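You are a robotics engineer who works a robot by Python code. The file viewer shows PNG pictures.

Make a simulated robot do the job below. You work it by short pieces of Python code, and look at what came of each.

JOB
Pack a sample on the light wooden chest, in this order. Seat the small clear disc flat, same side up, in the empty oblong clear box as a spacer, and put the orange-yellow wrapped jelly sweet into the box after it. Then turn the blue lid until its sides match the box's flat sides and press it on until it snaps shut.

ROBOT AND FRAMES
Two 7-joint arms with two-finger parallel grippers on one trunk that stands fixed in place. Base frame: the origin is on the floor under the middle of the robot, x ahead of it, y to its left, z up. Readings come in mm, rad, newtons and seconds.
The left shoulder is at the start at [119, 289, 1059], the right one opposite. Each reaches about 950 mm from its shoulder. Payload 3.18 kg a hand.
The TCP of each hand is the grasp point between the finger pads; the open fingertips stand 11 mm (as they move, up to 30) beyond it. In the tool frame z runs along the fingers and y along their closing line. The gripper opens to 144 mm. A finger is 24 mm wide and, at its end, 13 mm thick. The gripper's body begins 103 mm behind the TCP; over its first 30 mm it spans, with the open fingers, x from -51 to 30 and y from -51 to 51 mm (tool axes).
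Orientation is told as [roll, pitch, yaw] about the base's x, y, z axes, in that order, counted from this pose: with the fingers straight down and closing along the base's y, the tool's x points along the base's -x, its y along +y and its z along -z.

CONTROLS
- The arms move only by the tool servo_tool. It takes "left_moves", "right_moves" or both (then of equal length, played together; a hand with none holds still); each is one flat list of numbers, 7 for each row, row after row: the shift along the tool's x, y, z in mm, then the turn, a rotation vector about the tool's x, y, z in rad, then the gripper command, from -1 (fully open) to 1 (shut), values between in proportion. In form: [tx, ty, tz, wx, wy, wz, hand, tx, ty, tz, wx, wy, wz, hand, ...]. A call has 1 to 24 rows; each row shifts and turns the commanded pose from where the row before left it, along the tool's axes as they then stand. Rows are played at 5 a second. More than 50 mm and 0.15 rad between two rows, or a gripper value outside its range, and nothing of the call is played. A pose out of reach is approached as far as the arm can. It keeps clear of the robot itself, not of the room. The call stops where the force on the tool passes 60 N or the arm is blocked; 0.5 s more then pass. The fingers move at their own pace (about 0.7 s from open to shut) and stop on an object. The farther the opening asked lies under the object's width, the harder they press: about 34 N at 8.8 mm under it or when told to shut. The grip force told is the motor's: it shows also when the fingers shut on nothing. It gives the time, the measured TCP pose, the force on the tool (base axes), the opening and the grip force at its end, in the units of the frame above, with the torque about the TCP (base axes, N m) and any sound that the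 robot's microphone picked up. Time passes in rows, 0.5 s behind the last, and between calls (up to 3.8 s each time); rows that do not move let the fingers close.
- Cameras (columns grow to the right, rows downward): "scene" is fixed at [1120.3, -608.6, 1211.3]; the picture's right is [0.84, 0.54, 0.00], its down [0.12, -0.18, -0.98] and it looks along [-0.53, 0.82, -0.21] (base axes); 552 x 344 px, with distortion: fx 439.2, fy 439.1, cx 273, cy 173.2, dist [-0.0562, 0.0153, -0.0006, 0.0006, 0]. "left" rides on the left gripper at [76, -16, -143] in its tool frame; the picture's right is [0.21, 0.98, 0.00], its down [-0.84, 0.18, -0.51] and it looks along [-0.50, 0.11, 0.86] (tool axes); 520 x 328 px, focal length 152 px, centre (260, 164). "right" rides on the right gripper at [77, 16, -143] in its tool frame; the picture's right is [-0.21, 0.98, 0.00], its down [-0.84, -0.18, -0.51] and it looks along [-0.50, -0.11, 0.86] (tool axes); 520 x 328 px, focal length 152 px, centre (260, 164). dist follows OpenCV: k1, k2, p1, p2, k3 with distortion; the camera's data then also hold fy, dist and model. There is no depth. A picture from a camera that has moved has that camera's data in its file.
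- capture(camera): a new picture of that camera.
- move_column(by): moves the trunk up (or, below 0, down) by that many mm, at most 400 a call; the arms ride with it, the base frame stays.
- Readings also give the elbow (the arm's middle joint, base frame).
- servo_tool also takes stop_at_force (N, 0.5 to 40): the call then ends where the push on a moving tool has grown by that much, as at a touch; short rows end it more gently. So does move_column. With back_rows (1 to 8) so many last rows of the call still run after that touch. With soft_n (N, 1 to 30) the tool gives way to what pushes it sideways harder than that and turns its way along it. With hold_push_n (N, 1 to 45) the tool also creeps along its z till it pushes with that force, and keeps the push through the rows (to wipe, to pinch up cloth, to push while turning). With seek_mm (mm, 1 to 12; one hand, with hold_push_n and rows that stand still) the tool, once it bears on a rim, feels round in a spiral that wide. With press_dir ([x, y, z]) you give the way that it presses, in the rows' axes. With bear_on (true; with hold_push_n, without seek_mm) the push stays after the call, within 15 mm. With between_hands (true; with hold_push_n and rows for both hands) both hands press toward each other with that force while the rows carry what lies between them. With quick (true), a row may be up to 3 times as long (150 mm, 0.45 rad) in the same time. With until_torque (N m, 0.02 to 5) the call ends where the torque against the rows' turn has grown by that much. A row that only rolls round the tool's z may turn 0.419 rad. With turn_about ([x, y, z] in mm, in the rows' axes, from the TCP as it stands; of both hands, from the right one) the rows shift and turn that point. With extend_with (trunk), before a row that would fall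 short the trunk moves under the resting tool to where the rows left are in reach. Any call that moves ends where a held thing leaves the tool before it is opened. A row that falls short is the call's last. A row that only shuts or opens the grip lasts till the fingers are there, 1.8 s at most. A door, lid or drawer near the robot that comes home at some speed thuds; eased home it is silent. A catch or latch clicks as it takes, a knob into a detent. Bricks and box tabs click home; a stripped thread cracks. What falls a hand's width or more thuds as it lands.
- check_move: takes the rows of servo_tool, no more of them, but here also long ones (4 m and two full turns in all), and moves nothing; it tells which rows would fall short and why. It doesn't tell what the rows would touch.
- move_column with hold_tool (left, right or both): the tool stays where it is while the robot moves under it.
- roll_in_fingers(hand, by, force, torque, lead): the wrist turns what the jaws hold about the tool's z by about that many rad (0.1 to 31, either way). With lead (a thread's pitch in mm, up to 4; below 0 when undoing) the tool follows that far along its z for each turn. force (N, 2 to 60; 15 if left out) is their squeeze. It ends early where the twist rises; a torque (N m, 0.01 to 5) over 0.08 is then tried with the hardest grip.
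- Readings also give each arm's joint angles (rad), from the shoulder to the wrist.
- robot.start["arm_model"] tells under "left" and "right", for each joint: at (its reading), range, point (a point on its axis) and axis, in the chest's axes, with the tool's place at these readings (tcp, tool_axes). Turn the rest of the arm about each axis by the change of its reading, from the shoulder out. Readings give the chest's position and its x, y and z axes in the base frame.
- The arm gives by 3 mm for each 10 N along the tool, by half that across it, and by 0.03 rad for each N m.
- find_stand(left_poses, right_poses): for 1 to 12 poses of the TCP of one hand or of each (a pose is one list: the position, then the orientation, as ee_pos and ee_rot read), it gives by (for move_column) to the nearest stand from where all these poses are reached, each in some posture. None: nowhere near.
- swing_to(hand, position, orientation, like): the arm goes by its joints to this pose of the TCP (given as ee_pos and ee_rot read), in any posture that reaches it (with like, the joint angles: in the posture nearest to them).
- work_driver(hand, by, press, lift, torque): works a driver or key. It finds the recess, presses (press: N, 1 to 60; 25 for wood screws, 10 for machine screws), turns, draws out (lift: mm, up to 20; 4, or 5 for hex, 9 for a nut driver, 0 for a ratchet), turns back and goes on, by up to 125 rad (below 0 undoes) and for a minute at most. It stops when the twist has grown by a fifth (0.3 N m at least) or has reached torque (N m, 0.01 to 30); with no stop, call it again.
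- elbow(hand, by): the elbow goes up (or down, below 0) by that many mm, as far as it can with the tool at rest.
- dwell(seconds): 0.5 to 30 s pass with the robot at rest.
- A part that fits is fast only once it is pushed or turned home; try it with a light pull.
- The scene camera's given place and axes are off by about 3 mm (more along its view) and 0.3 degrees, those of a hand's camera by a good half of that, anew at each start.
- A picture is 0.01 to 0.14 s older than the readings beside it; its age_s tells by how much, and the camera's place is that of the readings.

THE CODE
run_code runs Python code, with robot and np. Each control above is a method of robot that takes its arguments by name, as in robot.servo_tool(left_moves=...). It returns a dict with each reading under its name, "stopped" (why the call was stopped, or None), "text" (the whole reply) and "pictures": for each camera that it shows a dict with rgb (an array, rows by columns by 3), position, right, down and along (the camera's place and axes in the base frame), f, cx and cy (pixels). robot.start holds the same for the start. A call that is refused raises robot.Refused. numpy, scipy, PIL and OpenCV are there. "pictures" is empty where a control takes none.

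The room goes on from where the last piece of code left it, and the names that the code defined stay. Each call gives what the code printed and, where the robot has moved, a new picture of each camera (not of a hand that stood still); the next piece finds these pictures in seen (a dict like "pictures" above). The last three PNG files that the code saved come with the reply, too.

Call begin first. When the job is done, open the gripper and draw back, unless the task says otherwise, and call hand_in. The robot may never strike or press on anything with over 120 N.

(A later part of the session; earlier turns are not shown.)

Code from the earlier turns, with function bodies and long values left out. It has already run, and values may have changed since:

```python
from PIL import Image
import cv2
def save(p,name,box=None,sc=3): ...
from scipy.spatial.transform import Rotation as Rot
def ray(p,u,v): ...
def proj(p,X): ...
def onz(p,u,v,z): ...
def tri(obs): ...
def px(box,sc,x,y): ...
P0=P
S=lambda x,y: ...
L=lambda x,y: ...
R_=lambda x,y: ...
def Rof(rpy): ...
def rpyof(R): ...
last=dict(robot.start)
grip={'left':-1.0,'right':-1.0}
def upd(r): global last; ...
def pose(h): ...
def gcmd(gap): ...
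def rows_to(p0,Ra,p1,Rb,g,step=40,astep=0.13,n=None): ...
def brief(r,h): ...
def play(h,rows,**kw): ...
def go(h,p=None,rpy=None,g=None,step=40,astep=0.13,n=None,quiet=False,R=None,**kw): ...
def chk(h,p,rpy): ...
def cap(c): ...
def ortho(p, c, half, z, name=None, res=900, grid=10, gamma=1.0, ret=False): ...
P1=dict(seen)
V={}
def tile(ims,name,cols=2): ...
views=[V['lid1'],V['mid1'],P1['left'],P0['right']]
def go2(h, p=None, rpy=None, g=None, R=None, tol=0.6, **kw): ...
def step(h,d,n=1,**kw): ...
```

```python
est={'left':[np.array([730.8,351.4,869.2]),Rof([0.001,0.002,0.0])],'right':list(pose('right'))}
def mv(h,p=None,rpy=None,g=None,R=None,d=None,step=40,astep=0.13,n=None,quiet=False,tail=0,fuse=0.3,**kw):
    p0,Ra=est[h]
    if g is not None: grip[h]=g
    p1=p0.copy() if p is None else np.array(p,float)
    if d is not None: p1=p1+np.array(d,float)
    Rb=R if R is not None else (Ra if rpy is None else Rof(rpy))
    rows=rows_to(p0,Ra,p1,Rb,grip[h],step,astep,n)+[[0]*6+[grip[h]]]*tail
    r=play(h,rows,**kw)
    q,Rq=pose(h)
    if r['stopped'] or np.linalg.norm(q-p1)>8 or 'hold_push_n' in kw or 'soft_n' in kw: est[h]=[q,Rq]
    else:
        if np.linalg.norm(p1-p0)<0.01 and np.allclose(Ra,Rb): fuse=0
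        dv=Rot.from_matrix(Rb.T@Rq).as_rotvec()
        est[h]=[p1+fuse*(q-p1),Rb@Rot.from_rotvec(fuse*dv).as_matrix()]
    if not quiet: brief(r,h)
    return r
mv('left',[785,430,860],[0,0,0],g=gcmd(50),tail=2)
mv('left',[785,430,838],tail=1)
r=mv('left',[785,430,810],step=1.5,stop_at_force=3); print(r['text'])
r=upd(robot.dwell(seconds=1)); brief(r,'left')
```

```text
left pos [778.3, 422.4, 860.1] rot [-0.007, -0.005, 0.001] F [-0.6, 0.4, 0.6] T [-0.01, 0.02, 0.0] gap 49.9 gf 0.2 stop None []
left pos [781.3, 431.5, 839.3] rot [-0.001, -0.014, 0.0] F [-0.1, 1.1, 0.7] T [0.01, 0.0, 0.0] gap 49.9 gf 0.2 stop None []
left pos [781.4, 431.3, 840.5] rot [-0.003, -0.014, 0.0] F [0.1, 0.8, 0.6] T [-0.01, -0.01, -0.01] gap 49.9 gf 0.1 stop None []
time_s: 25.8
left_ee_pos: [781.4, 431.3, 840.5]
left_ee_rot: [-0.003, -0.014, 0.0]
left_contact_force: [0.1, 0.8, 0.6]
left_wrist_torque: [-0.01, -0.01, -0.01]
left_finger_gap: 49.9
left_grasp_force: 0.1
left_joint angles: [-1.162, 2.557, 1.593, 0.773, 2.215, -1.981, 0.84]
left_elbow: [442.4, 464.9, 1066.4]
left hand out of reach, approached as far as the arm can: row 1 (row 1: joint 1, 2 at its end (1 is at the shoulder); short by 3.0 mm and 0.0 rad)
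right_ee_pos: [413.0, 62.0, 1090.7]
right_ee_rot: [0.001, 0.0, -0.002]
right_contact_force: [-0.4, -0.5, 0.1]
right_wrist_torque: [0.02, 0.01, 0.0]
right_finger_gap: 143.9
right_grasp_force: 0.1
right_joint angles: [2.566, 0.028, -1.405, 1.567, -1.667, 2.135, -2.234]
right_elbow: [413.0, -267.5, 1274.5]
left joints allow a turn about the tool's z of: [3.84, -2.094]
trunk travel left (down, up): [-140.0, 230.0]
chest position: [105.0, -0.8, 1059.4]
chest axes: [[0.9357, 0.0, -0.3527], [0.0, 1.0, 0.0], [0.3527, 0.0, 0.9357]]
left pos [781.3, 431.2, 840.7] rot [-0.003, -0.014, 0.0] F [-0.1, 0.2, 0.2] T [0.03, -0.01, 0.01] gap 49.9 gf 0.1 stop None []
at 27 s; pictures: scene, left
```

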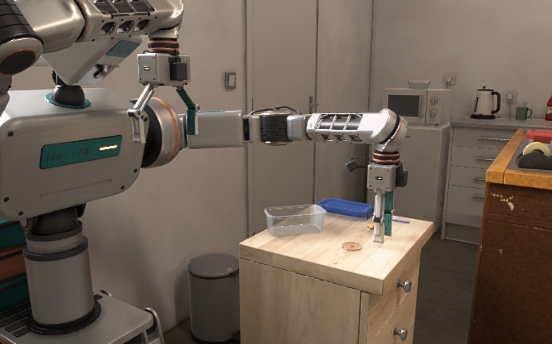

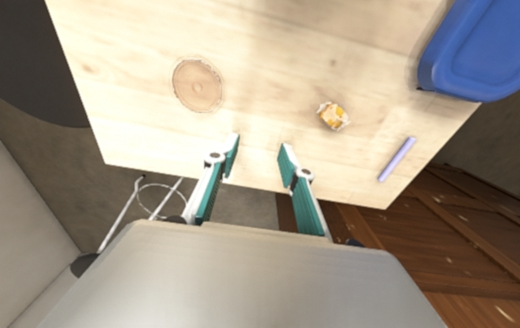

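```python
V['sw1']=seen['left']
mv('left',[715,430,920],[0,0,0],tail=2)
d2r=np.pi/180
poses=[[731,353,825,0,0,-43*d2r],[727,501,825,0,0,-43*d2r],[727,501,825,0,0,47*d2r],[553,377,828,0,0,-43*d2r],[553,377,880,0,0,47*d2r],[600,607,825,0,0,0]]
print(robot.find_stand(left_poses=poses)['text'])
for p in poses: chk('left',p[:3],p[3:])
print(last['left_joint angles'],last['left_elbow'])
ortho(V['sw1'],(727,501),40,808,'a.png',grid=10,gamma=1.8,res=700)
ortho(V['disc1'],(727,501),40,808,'b.png',grid=10,gamma=1.8,res=700)
```

```text
left pos [717.7, 426.6, 918.8] rot [0.0, 0.001, -0.002] F [-0.6, 0.0, 0.5] T [0.0, 0.01, 0.03] gap 49.9 gf 0.0 stop None []
by: -100.0
every row is in reach
every row is in reach
every row is in reach
every row is in reach
every row is in reach
every row is in reach
[-0.939, 2.377, 1.398, 1.143, 2.443, -2.065, 1.066] [392.3, 517.0, 1129.8]
at 28 s; pictures: scene, left, a.png, b.png
```

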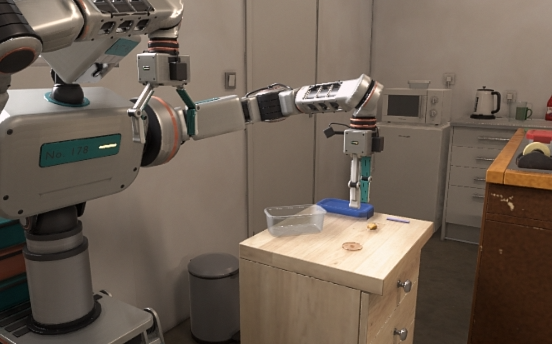

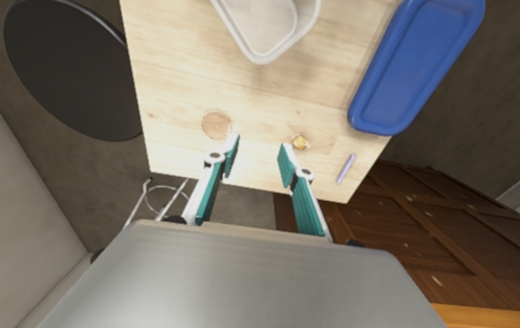

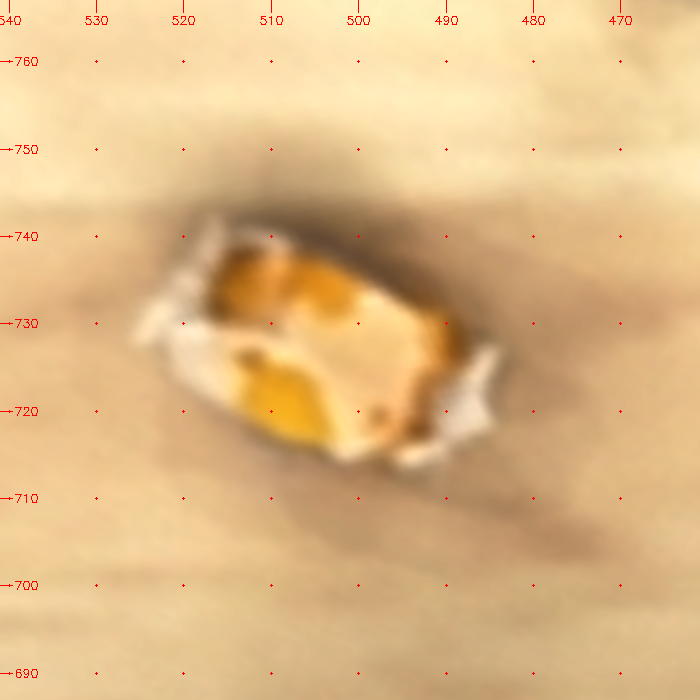

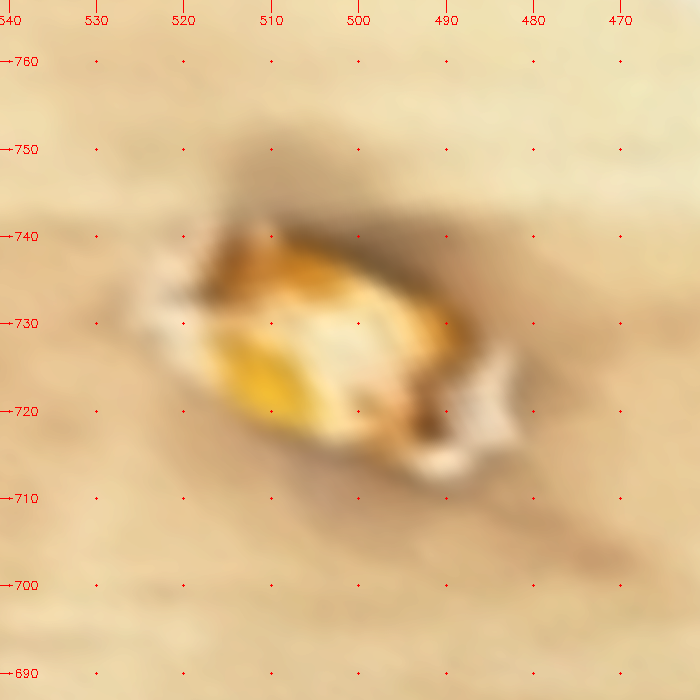

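```python
r=upd(robot.move_column(by=-80,hold_tool='left')); print(r['text'])
est['left']=list(pose('left')); est['right']=list(pose('right'))
for p in poses: chk('left',p[:3],p[3:])
```

```text
time_s: 30.4
left_ee_pos: [717.1, 426.0, 921.2]
left_ee_rot: [0.0, -0.002, 0.0]
left_contact_force: [-0.3, 0.3, -0.1]
left_wrist_torque: [0.0, 0.01, -0.02]
left_finger_gap: 49.9
left_grasp_force: 0.0
left_joint angles: [-0.422, 2.292, 1.386, 1.302, 2.665, -2.297, 1.293]
left_elbow: [413.2, 541.7, 1079.4]
right_ee_pos: [439.0, 61.6, 974.3]
right_ee_rot: [0.003, 0.134, 0.0]
right_contact_force: [-0.5, 0.2, -0.1]
right_wrist_torque: [-0.04, -0.03, -0.04]
right_finger_gap: 143.5
right_grasp_force: 0.1
right_joint angles: [2.793, 0.03, -1.389, 1.628, -1.583, 2.089, -2.145]
right_elbow: [485.9, -270.3, 1160.2]
trunk travel left (down, up): [-60.0, 310.0]
chest position: [160.3, 0.3, 976.8]
chest axes: [[0.782, -0.0001, -0.6232], [0.0, 1.0, -0.0001], [0.6232, 0.0001, 0.782]]
the right hand was carried 24.0 mm aside
every row is in reach
every row is in reach
every row is in reach
every row is in reach
every row is in reach
every row is in reach
at 30 s; pictures: scene, right
```

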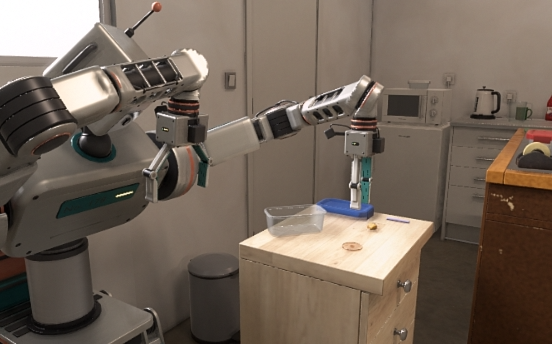

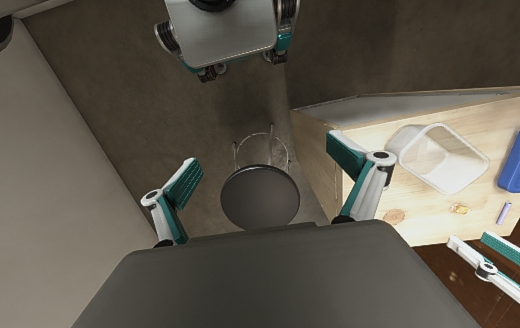

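```python
mv('left',[700,432,870],[0,0,0],g=gcmd(50),step=25,tail=1)
mv('left',[700,432,838],step=20,tail=1)
r=mv('left',[700,432,810],step=1.5,stop_at_force=3); print(r['text'])
r=upd(robot.dwell(seconds=1)); brief(r,'left')
```

```text
left pos [700.9, 432.4, 867.5] rot [0.0, 0.004, -0.001] F [-0.1, 0.1, -0.6] T [-0.01, 0.02, 0.0] gap 49.9 gf 0.1 stop None []
left pos [700.7, 433.1, 838.1] rot [0.0, 0.004, -0.001] F [-0.2, -1.5, -1.0] T [0.01, -0.01, -0.01] gap 49.9 gf 0.1 stop None []
left pos [698.2, 432.6, 830.9] rot [0.0, 0.004, -0.001] F [0.5, -0.5, 1.2] T [0.03, -0.01, -0.03] gap 49.9 gf 0.2 stop stopped in row 7 (left hand): the force on the tool changed by as much as was asked; the commanded pose now lies on the row's line, as far along as the tool got []
time_s: 35.3
left_ee_pos: [698.2, 432.6, 830.9]
left_ee_rot: [0.0, 0.004, -0.001]
left_contact_force: [0.5, -0.5, 1.2]
left_wrist_torque: [0.03, -0.01, -0.03]
left_finger_gap: 49.9
left_grasp_force: 0.2
left_joint angles: [-0.59, 2.169, 1.428, 1.497, 2.456, -2.101, 1.241]
left_elbow: [395.7, 571.2, 1033.7]
right_ee_pos: [439.2, 62.3, 973.5]
right_ee_rot: [0.003, 0.134, 0.0]
right_contact_force: [0.1, -0.2, -0.8]
right_wrist_torque: [-0.01, -0.03, 0.04]
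right_finger_gap: 144.0
right_grasp_force: 0.2
right_joint angles: [2.784, 0.031, -1.393, 1.63, -1.583, 2.084, -2.143]
right_elbow: [485.9, -270.3, 1160.2]
left joints allow a turn about the tool's z of: [4.712, -2.269]
trunk travel left (down, up): [-59.0, 311.0]
chest position: [160.6, -0.4, 978.4]
chest axes: [[0.785, 0.0, -0.6195], [0.0, 1.0, 0.0], [0.6195, 0.0, 0.785]]
stopped in row 7 (left hand): the force on the tool changed by as much as was asked; the commanded pose now lies on the row's line, as far along as the tool got
left pos [698.2, 432.6, 830.9] rot [0.0, 0.004, -0.001] F [-0.3, -1.6, 0.2] T [-0.02, -0.01, -0.02] gap 49.9 gf 0.1 stop None []
at 36 s; pictures: scene, left
```

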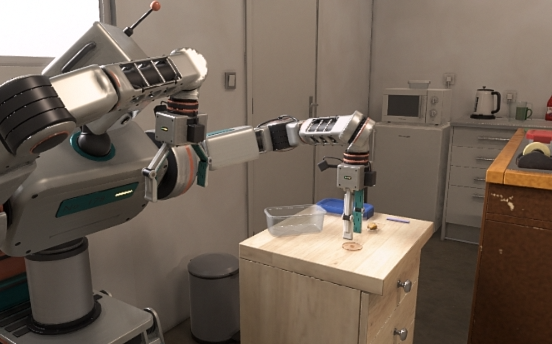

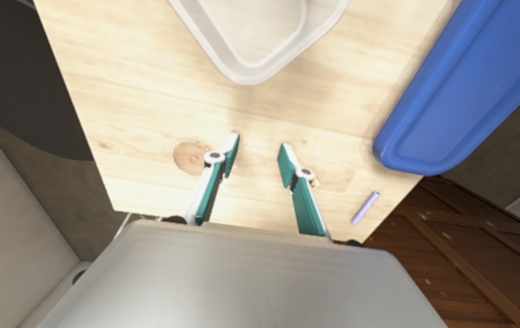

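```python
def feel(h,dz=0.5,fmax=3,nmax=14,verbose=True):
    out=[]
    for i in range(nmax):
        r=mv(h,d=[0,0,-dz],quiet=True,fuse=0.15)
        r=upd(robot.dwell(seconds=0.5))
        F=r[h+'_contact_force']; out.append((est[h][0][2],r[h+'_ee_pos'][2],F[2]))
        if verbose: print('est %.2f'%est[h][0][2],r[h+'_ee_pos'],F,r[h+'_wrist_torque'],r[h+'_finger_gap'])
        if F[2]>fmax: break
    return out
o=feel('left',0.5,4)
mv('left',d=[0,0,6])
```

```text
est 830.14 [699.0, 433.3, 828.7] [-0.4, 0.0, 2.9] [0.01, -0.02, 0.0] 49.9
est 829.50 [699.0, 433.3, 828.7] [0.3, 0.6, 5.2] [0.02, 0.05, 0.03] 49.9
left pos [699.9, 432.1, 833.6] rot [0.0, 0.004, -0.001] F [0.4, 0.2, -0.8] T [0.03, 0.01, 0.02] gap 49.9 gf 0.0 stop None []
at 39 s; pictures: scene, left
```

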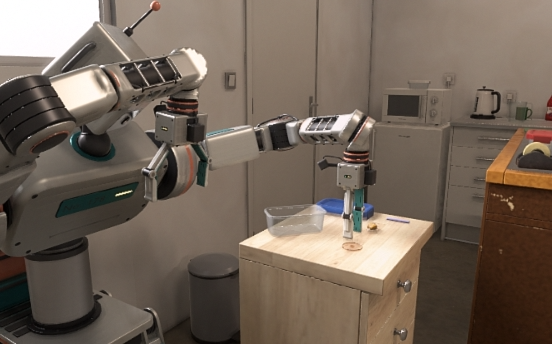

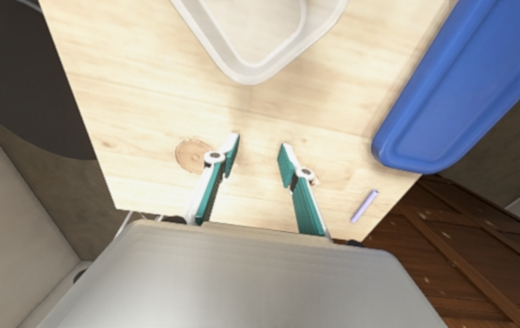

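```python
mv('left',[678,432,838],[0,0,0],fuse=0)
def touch_rel(h,z0,dz=0.6,nmax=14):
    mv(h,[*est[h][0][:2],z0],quiet=True,fuse=0,step=10)
    for i in range(nmax):
        r=mv(h,d=[0,0,-dz],quiet=True,fuse=0,tail=2)
        F=r[h+'_contact_force']
        if F[2]>2.0:
            zc=est[h][0][2]+F[2]/4.5
            print('gap',r[h+'_finger_gap'],'cmd z %.2f'%est[h][0][2],'read',r[h+'_ee_pos'],F,'contact at %.2f'%zc); return zc
    print('none')
ZT={}
for gap,z0 in ((50,832.5),(60,832),(20,834.5),(98,827),(110,824)):
    mv('left',[678,432,840],quiet=True,fuse=0)
    mv('left',g=gcmd(gap),tail=3,quiet=True,fuse=0)
    ZT[gap]=touch_rel('left',z0)
mv('left',[678,432,850],fuse=0)
print(ZT)
```

```text
left pos [678.3, 432.2, 838.8] rot [0.0, 0.002, -0.001] F [-0.7, -0.1, -0.5] T [0.01, 0.01, 0.04] gap 49.9 gf 0.0 stop None []
gap 49.9 cmd z 828.90 read [680.2, 430.6, 828.9] [0.0, -0.3, 3.1] contact at 829.59
gap 60.0 cmd z 829.00 read [678.8, 431.8, 830.2] [1.4, -0.9, 2.5] contact at 829.56
gap 20.0 cmd z 827.90 read [679.5, 431.9, 829.7] [0.7, -0.1, 3.6] contact at 828.70
gap 98.7 cmd z 825.20 read [679.0, 431.9, 824.9] [0.4, 0.0, 2.2] contact at 825.69
gap 110.7 cmd z 821.00 read [678.5, 431.5, 822.9] [0.3, -0.4, 5.7] contact at 822.27
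left pos [678.1, 431.3, 849.0] rot [0.0, -0.004, -0.001] F [-0.8, 0.5, 0.2] T [-0.02, 0.0, 0.02] gap 110.7 gf 0.0 stop None []
{50: np.float64(829.5888888888887), 60: np.float64(829.5555555555554), 20: np.float64(828.6999999999997), 98: np.float64(825.6888888888889), 110: np.float64(822.2666666666665)}
at 77 s; pictures: scene, left
```

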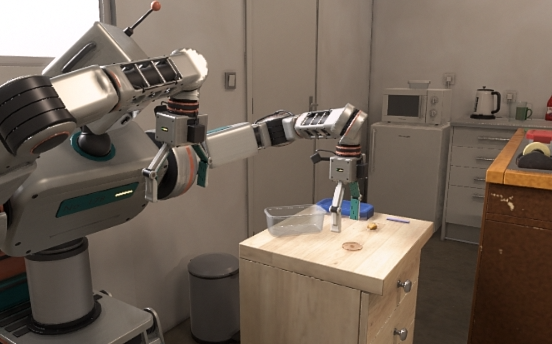

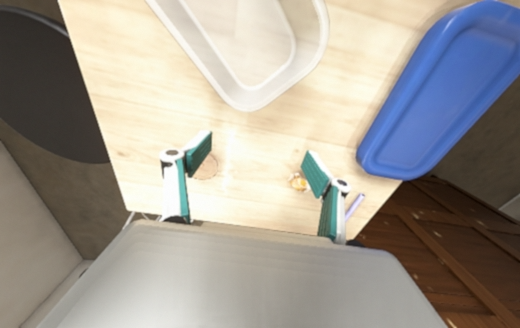

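```python
YB=47*d2r
mv('left',[700,400,880],[0,0,0],g=gcmd(62),step=20)
mv('left',[731,353.5,870],[0,0,YB-np.pi/2],step=20,astep=0.1,tail=1)
mv('left',[731,353.5,842],[0,0,YB-np.pi/2],step=10,tail=2)
V['disc2']=cap('left')
ortho(V['disc2'],(731,353),50,803,'a.png',grid=10,gamma=2.5,res=700)
save(V['disc2'],'b.png',(190,80,330,200),6)
save(cap('scene'),'c.png',(310,200,400,270),10)
```

```text
left pos [702.8, 400.8, 878.5] rot [0.0, 0.0, -0.001] F [0.3, 0.7, 0.4] T [-0.02, 0.0, -0.01] gap 61.8 gf 0.0 stop None []
left pos [730.9, 354.7, 868.7] rot [-0.003, 0.0, -0.744] F [0.2, -0.2, 0.0] T [-0.05, -0.02, -0.01] gap 61.8 gf 0.1 stop None []
left pos [729.7, 352.3, 844.1] rot [-0.001, 0.001, -0.754] F [-0.4, 0.0, -0.3] T [0.0, -0.02, 0.02] gap 61.8 gf 0.1 stop None []
at 82 s; pictures: scene, left, a.png, b.png, c.png
```

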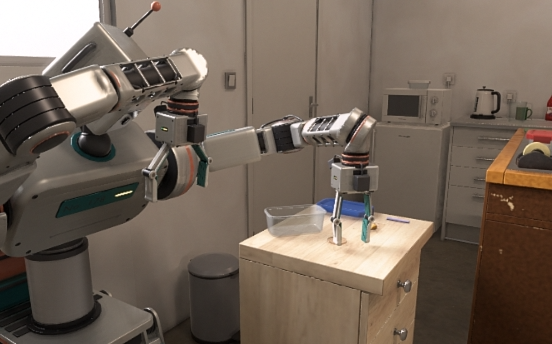

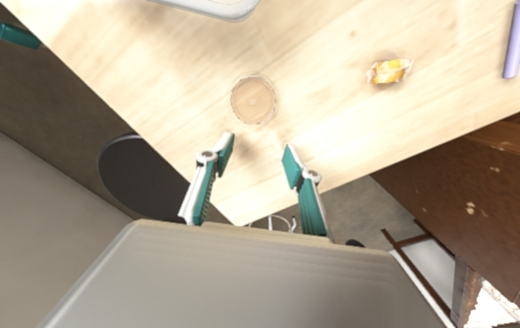

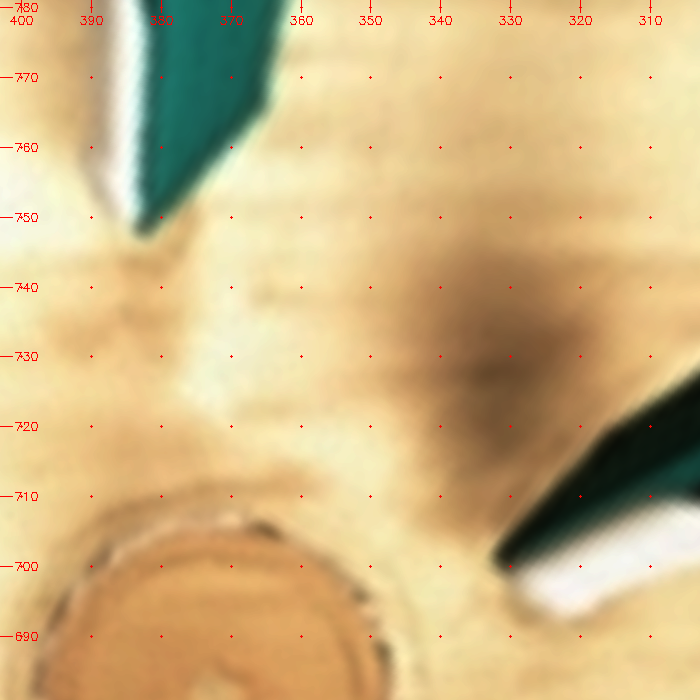

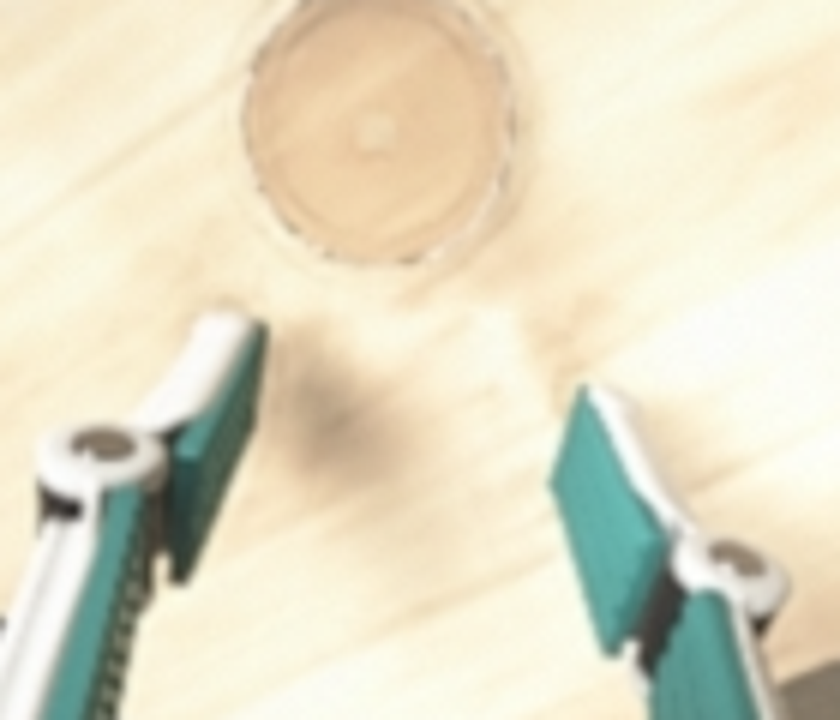

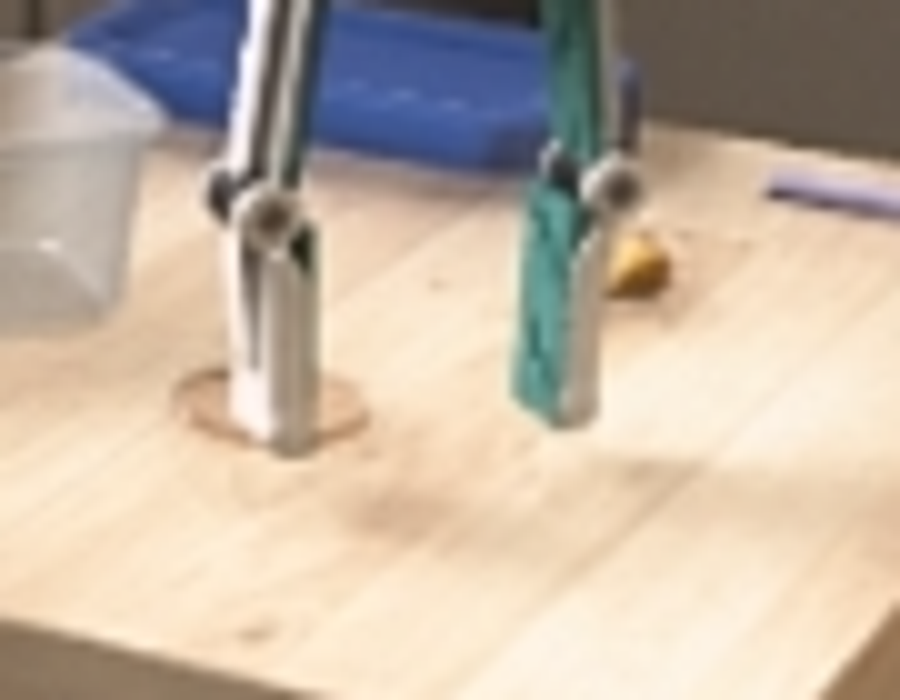

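```python
ortho(V['disc2'],(681,372),50,803,'a.png',grid=10,gamma=2.5,res=700)
mv('left',[720,370,900],step=15,tail=2)
V['all2']=cap('left')
ortho(V['all2'],(665,445),230,800,'b.png',grid=40,gamma=1.8,res=1000)
sc=cap('scene')
tile([np.array(Image.fromarray(p['rgb']).crop((230,180,450,300)).resize((880,480),Image.BICUBIC)) for p in (P0['scene'],sc)],'c.png',cols=1)
```

```text
left pos [720.0, 368.8, 899.1] rot [-0.003, 0.001, -0.754] F [-0.4, 0.0, 0.4] T [-0.01, 0.01, -0.01] gap 61.8 gf 0.1 stop None []
at 83 s; pictures: scene, left, a.png, b.png, c.png
```

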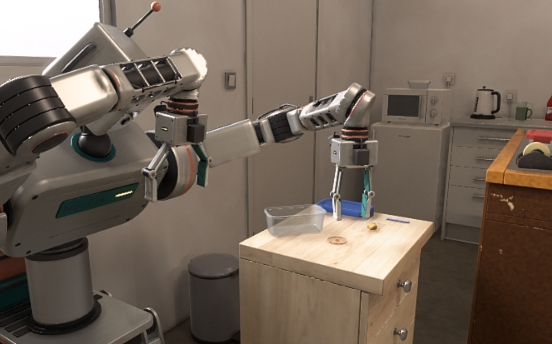

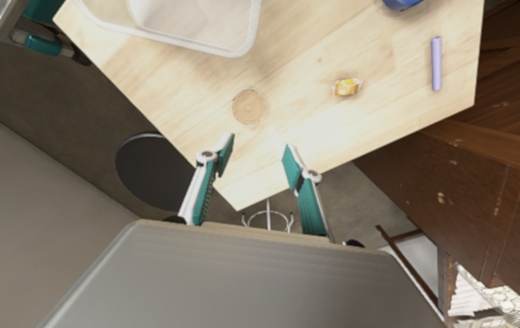

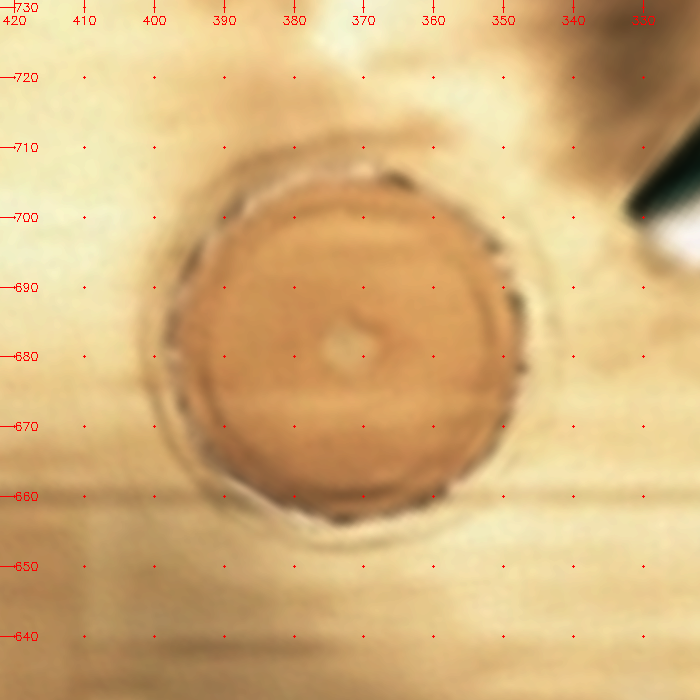

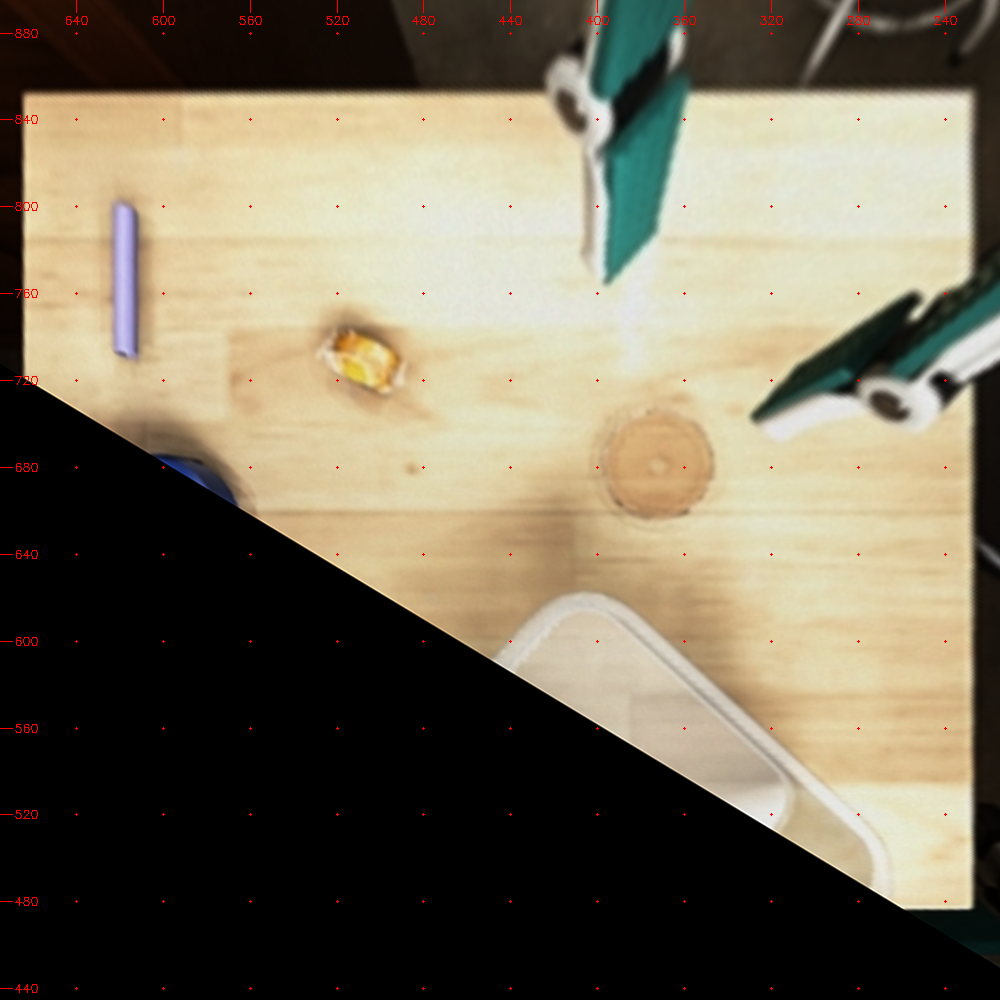

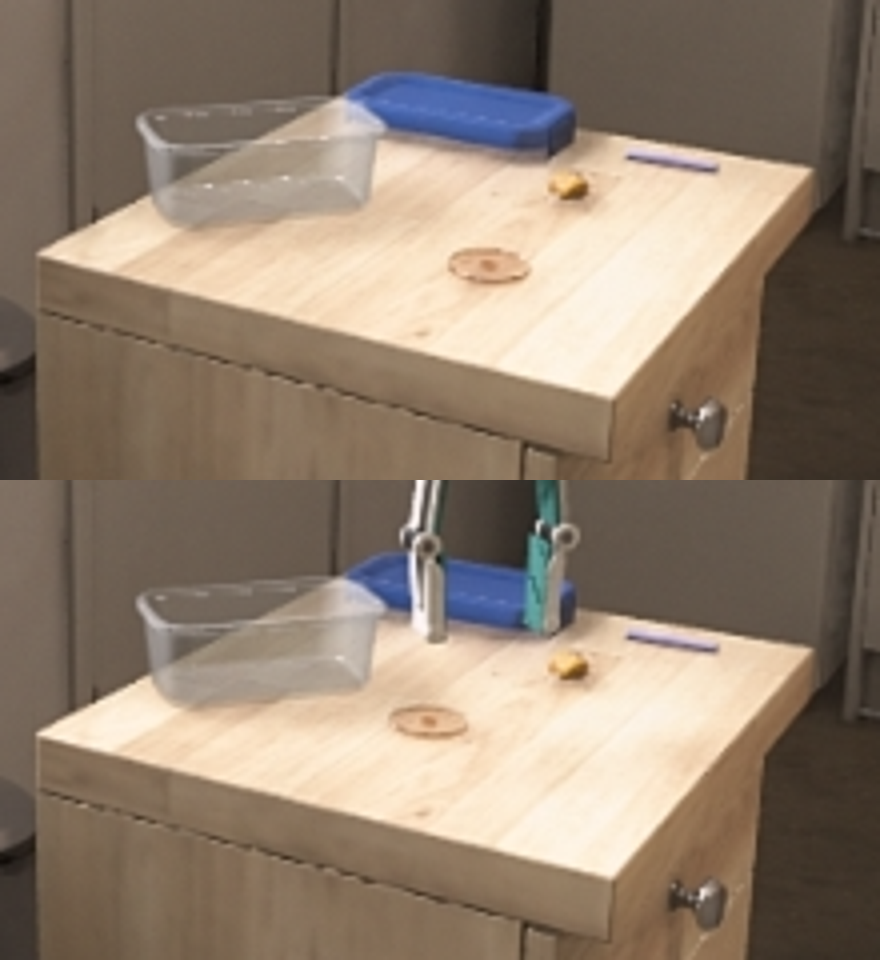

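```python
mv('left',[681.5,372.5,875],[0,0,YB-np.pi/2],g=gcmd(70),step=12,tail=1)
mv('left',[681.5,372.5,842],[0,0,YB-np.pi/2],step=8,tail=2)
V['disc3']=cap('left')
ortho(V['disc3'],(681.5,372.5),50,803,'a.png',grid=10,gamma=2.5,res=700)
save(cap('scene'),'c.png',(295,200,385,270),10)
```

```text
left pos [680.7, 369.9, 874.9] rot [0.003, -0.002, -0.744] F [-0.7, 0.0, -0.9] T [0.0, -0.03, 0.0] gap 70.0 gf 0.1 stop None []
left pos [680.1, 373.1, 842.0] rot [0.004, -0.002, -0.751] F [1.0, 0.1, -0.5] T [0.0, -0.02, -0.03] gap 70.0 gf 0.1 stop None []
at 86 s; pictures: scene, left, a.png, c.png
```

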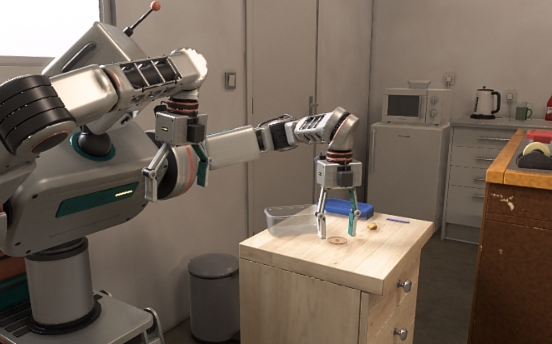

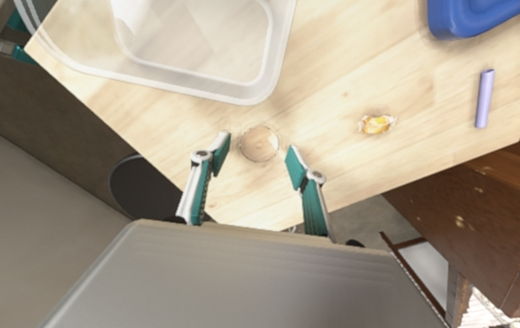

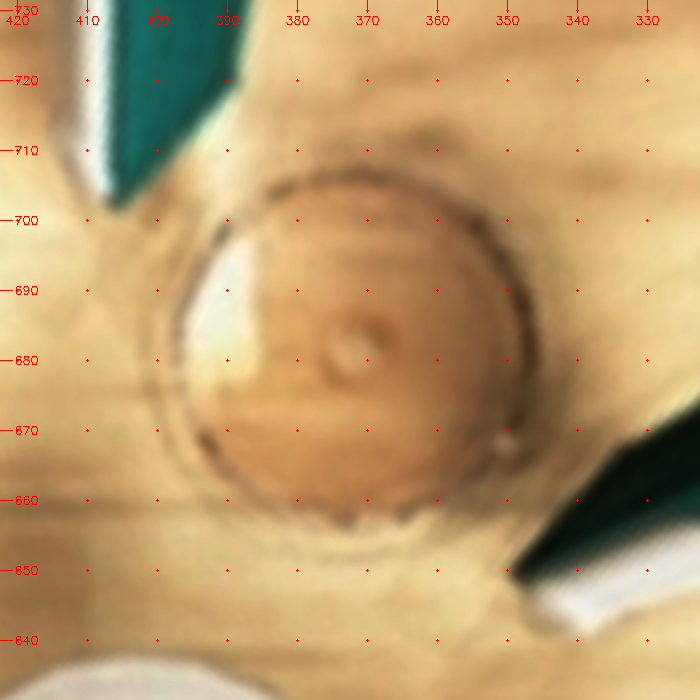

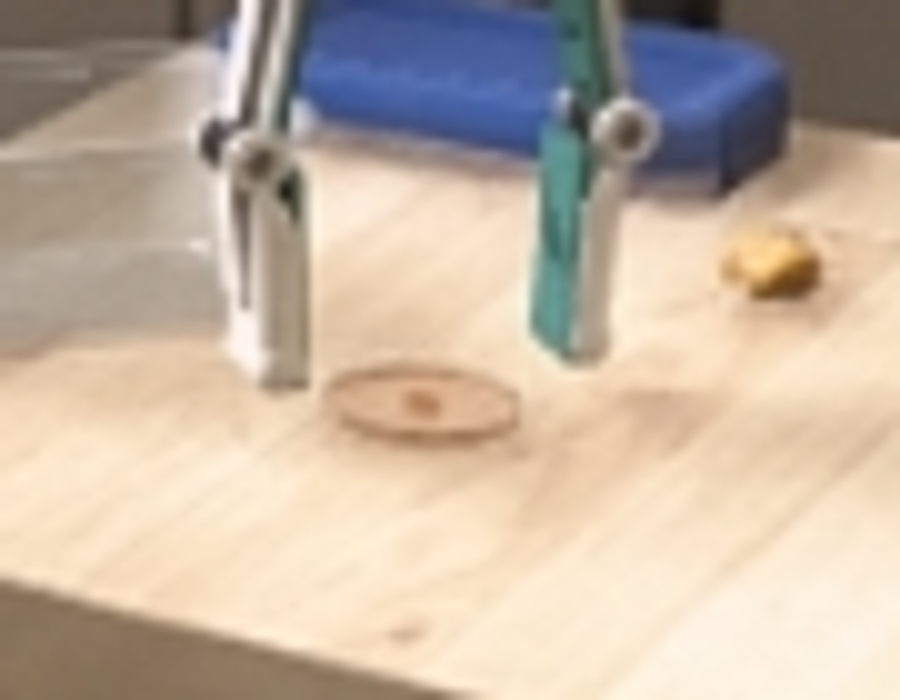

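```python
mv('left',[681.7,372.0,837],[0,0,YB-np.pi/2],g=gcmd(62),step=5,tail=2)
zc=touch_rel('left',832.5)
mv('left',[*est['left'][0][:2],zc+0.7],fuse=0,tail=1)
V['disc4']=cap('left')
for gp in (56,52,48,45):
    r=mv('left',g=gcmd(gp),tail=3,fuse=0)
V['disc5']=cap('left')
tile([np.array(Image.fromarray(p['rgb']).crop((200,100,320,190)).resize((840,630),Image.BICUBIC)) for p in (V['disc4'],V['disc5'])],'a.png',cols=2)
save(cap('scene'),'c.png',(295,200,385,270),10)
```

```text
left pos [684.2, 370.9, 836.5] rot [0.003, -0.001, -0.752] F [0.1, 0.1, -0.2] T [0.02, 0.0, 0.01] gap 62.0 gf 0.0 stop None []
gap 62.0 cmd z 827.70 read [682.0, 372.7, 829.5] [0.3, 0.7, 5.1] contact at 828.83
left pos [682.0, 372.7, 829.5] rot [0.001, -0.002, -0.752] F [0.1, -0.2, 1.9] T [-0.03, 0.05, 0.01] gap 62.0 gf 0.0 stop None []
left pos [681.7, 372.0, 830.4] rot [-0.001, -0.002, -0.752] F [-0.5, 0.2, 3.5] T [-0.01, 0.06, 0.0] gap 56.2 gf 0.1 stop None []
left pos [681.8, 372.2, 830.6] rot [-0.001, -0.002, -0.752] F [0.8, 0.4, 2.6] T [0.0, 0.01, 0.03] gap 51.8 gf 0.1 stop None []
left pos [681.7, 372.1, 830.7] rot [-0.001, -0.002, -0.752] F [-1.0, 0.2, 2.6] T [0.0, 0.07, -0.03] gap 49.4 gf 4.4 stop None []
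left pos [681.6, 372.0, 830.7] rot [-0.001, -0.002, -0.752] F [0.0, 0.6, 2.9] T [0.0, 0.06, 0.01] gap 49.4 gf 15.9 stop None []
at 99 s; pictures: scene, left, a.png, c.png
```

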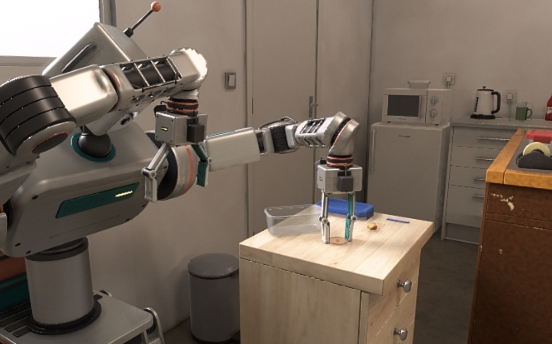

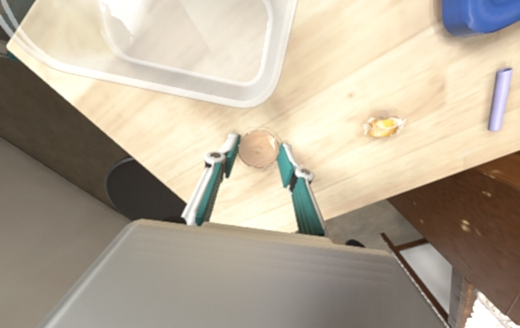

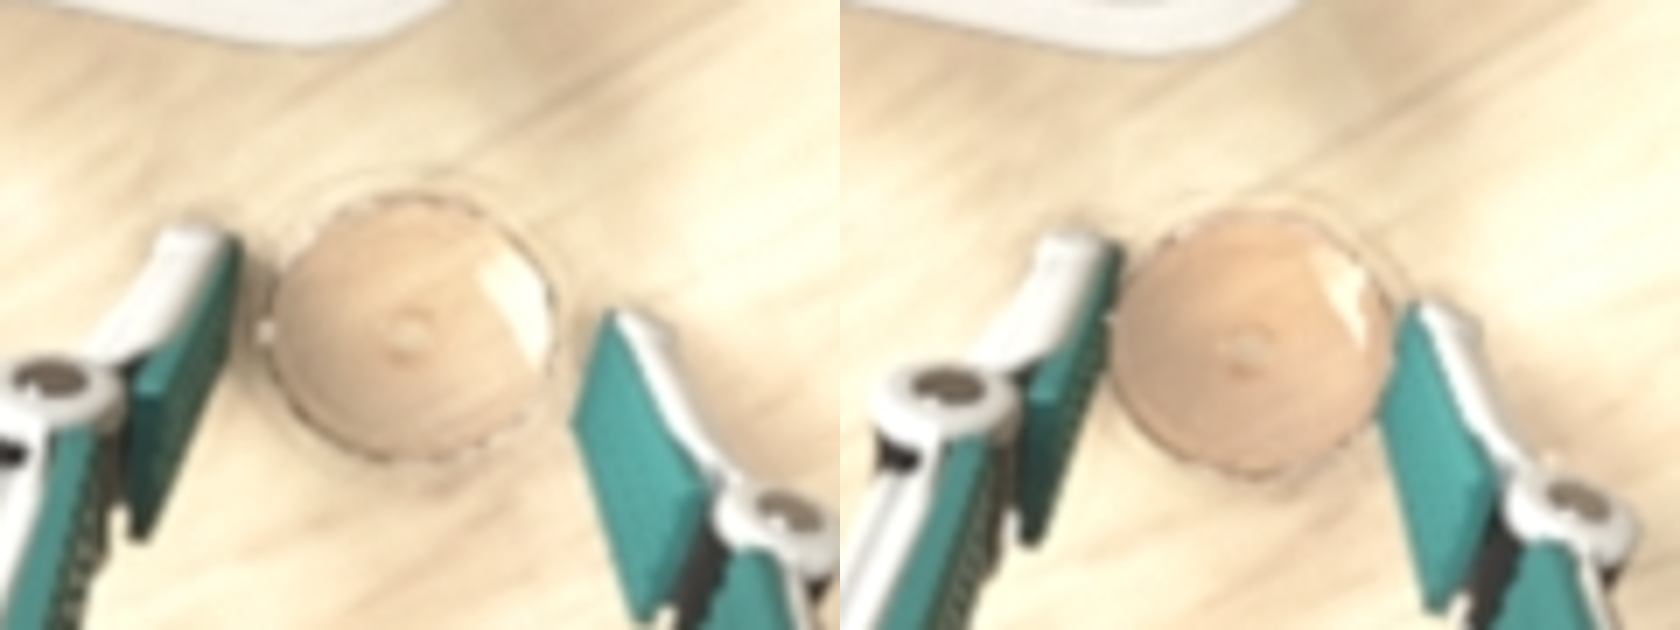

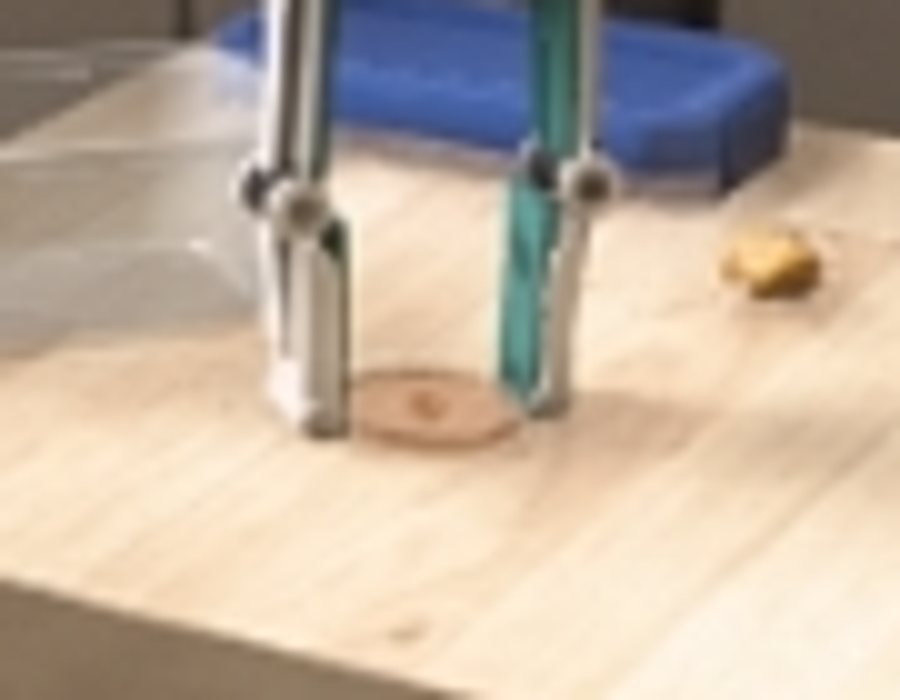

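```python
mv('left',d=[0,0,8],step=2,tail=1)
mv('left',[682,372,860],step=6,tail=1)
V['disc6']=cap('left'); s1=cap('scene')
mv('left',[682,372,915],step=10,tail=1)
V['disc7']=cap('left')
tile([np.array(Image.fromarray(p['rgb']).crop((200,100,320,190)).resize((840,630),Image.BICUBIC)) for p in (V['disc6'],V['disc7'])],'a.png',cols=2)
save(s1,'b.png',(295,190,385,260),10)
save(cap('scene'),'c.png',(295,170,385,240),10)
```

```text
left pos [681.9, 372.7, 837.1] rot [-0.001, -0.002, -0.752] F [0.5, 0.1, 0.3] T [0.01, -0.01, -0.01] gap 49.4 gf 15.8 stop None []
left pos [682.8, 372.1, 859.3] rot [-0.001, -0.002, -0.752] F [-0.5, 0.3, 0.5] T [-0.02, 0.0, 0.0] gap 49.4 gf 15.9 stop None []
left pos [681.9, 372.1, 914.7] rot [-0.001, -0.002, -0.752] F [-0.1, 0.3, 0.6] T [-0.02, 0.02, -0.01] gap 49.4 gf 15.5 stop None []
at 103 s; pictures: scene, left, a.png, b.png, c.png
```

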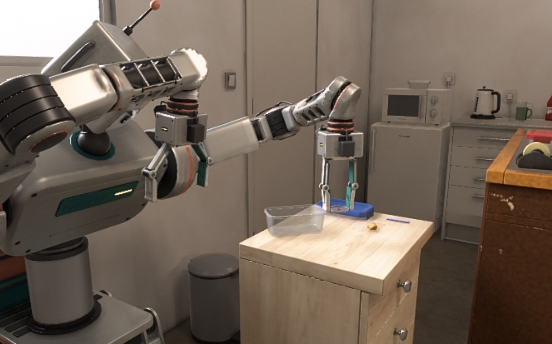

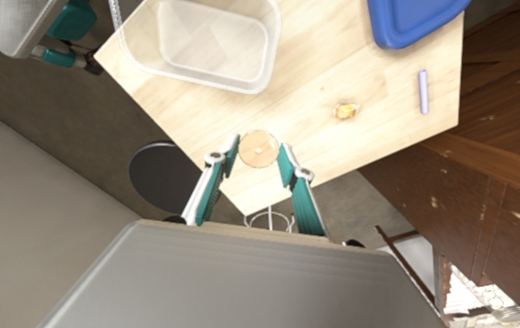

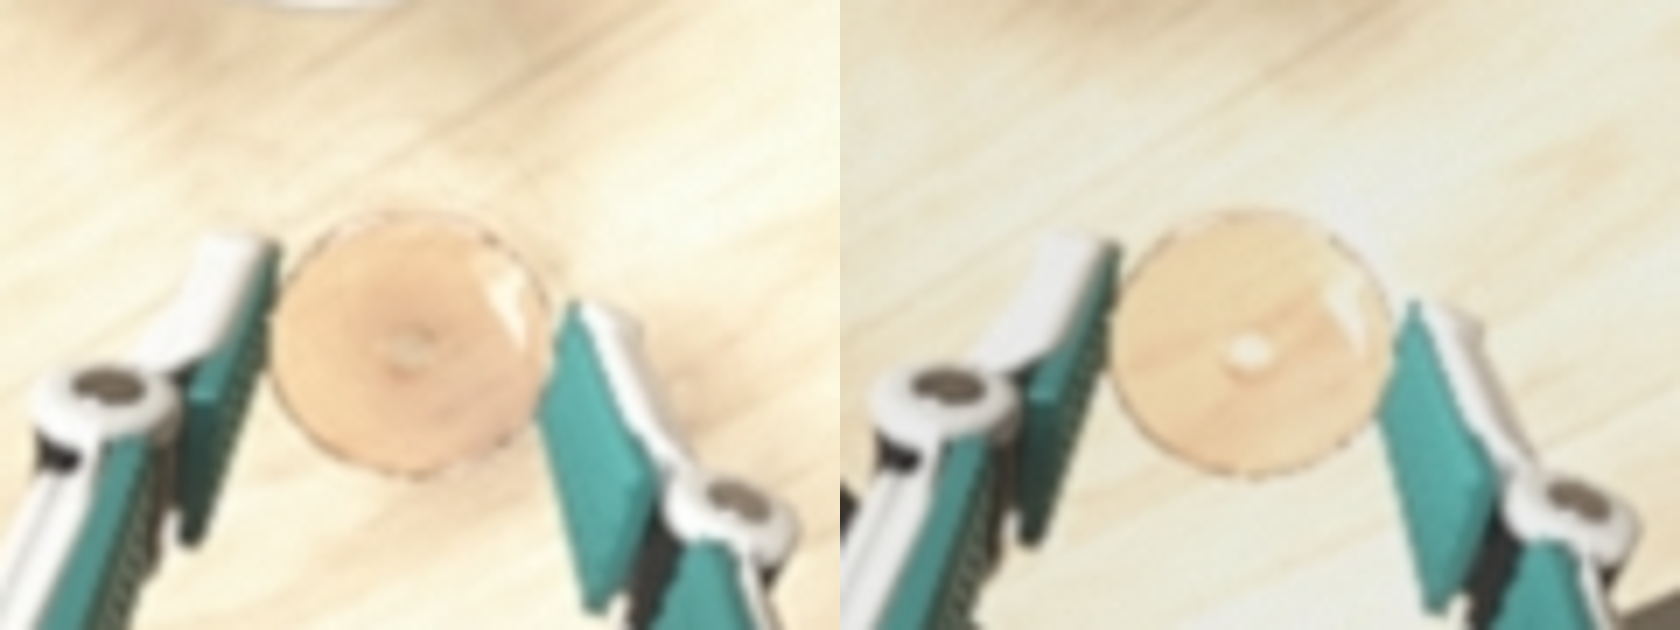

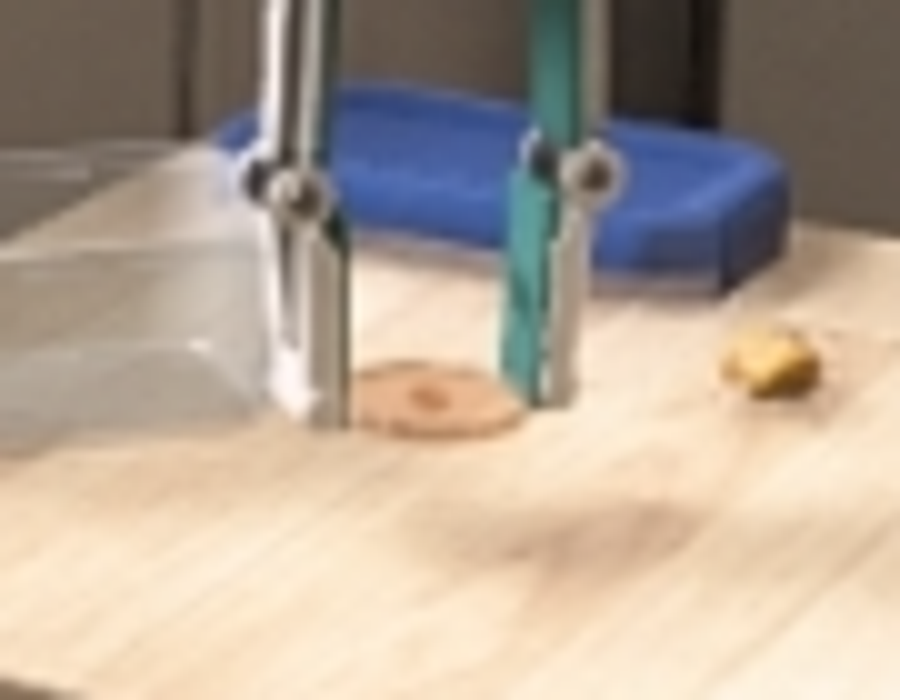

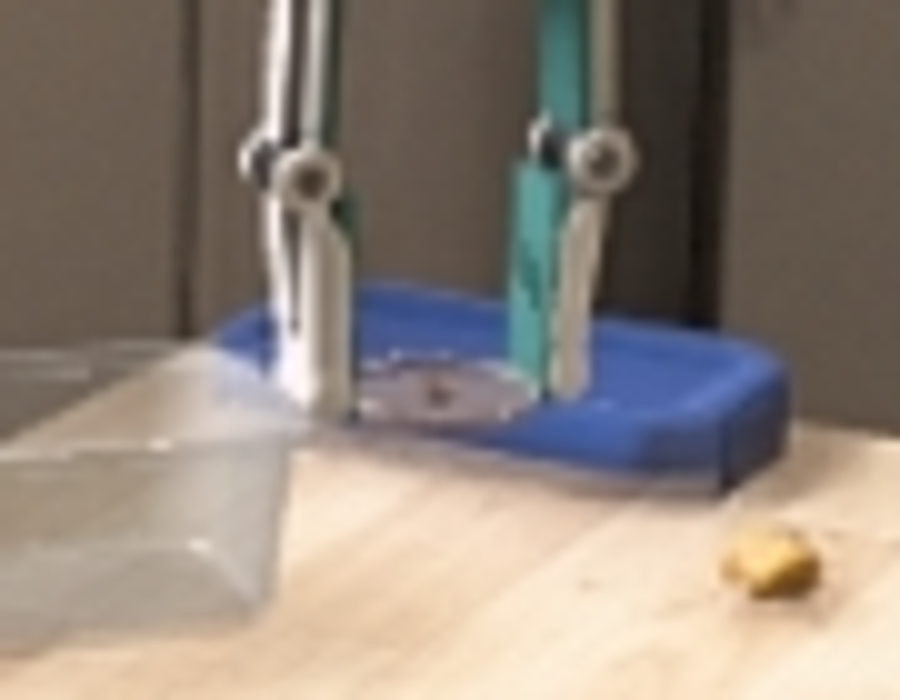

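```python
def rrect(c,yaw,L_,W_,rad,z,n=12):
    pts=[]
    for sx,sy,a0 in ((1,1,0),(-1,1,90),(-1,-1,180),(1,-1,270)):
        for a in np.linspace(a0,a0+90,n)*d2r:
            pts.append([sx*(L_/2-rad)+rad*np.cos(a),sy*(W_/2-rad)+rad*np.sin(a)])
    pts=np.array(pts); Rz=np.array([[np.cos(yaw),-np.sin(yaw)],[np.sin(yaw),np.cos(yaw)]])
    q=pts@Rz.T+np.array(c[:2]); return np.c_[q,np.full(len(q),z)]
def orthoR(p,c,yaw,hl,hw,z,sc=5,gamma=1.0,grid=10,shapes=()):
    # picture right = +long axis (u), up = +v
    us=np.arange(-hl,hl+1e-6,1/sc); vs=np.arange(hw,-hw-1e-6,-1/sc)
    U,Vv=np.meshgrid(us,vs); cs,sn=np.cos(yaw),np.sin(yaw)
    X=c[0]+cs*U-sn*Vv; Y=c[1]+sn*U+cs*Vv
    uv=proj(p,np.stack([X.ravel(),Y.ravel(),np.full(X.size,z)],1)).astype(np.float32)
    im=cv2.remap(p['rgb'],uv[:,0].reshape(U.shape),uv[:,1].reshape(U.shape),cv2.INTER_CUBIC)
    if gamma!=1: im=(255*(im/255.)**gamma).astype(np.uint8)
    im=np.ascontiguousarray(im)
    if grid:
        for u in np.arange(-(hl//grid)*grid,hl+1,grid):
            for v in np.arange(-(hw//grid)*grid,hw+1,grid):
                cv2.circle(im,(int((u+hl)*sc),int((hw-v)*sc)),2 if (u==0 or v==0) else 1,(255,0,0),-1)
    for (L_,W_,rad) in shapes:
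        q=rrect((0,0),0,L_,W_,rad,0)
        cv2.polylines(im,[np.round(np.c_[(q[:,0]+hl)*sc,(hw-q[:,1])*sc]*16).astype(np.int32)],True,(0,255,0),1,cv2.LINE_AA,4)
    return im
BC=np.array([553.5,377.5])
mv('left',[*BC,915],[0,0,YB-np.pi/2],step=15,tail=2)
V['box2']=cap('left')
tile([orthoR(p,BC,YB,100,60,858,sc=4,gamma=2.2,shapes=[(163,91,22)]) for p in (V['box2'],V['box1'],V['disc7'],P1['left'])],'a.png')
```

```text
left pos [555.9, 376.7, 916.5] rot [-0.001, -0.002, -0.752] F [0.1, -0.4, 0.0] T [-0.02, -0.02, 0.01] gap 49.4 gf 15.4 stop None []
at 105 s; pictures: scene, left, a.png
```

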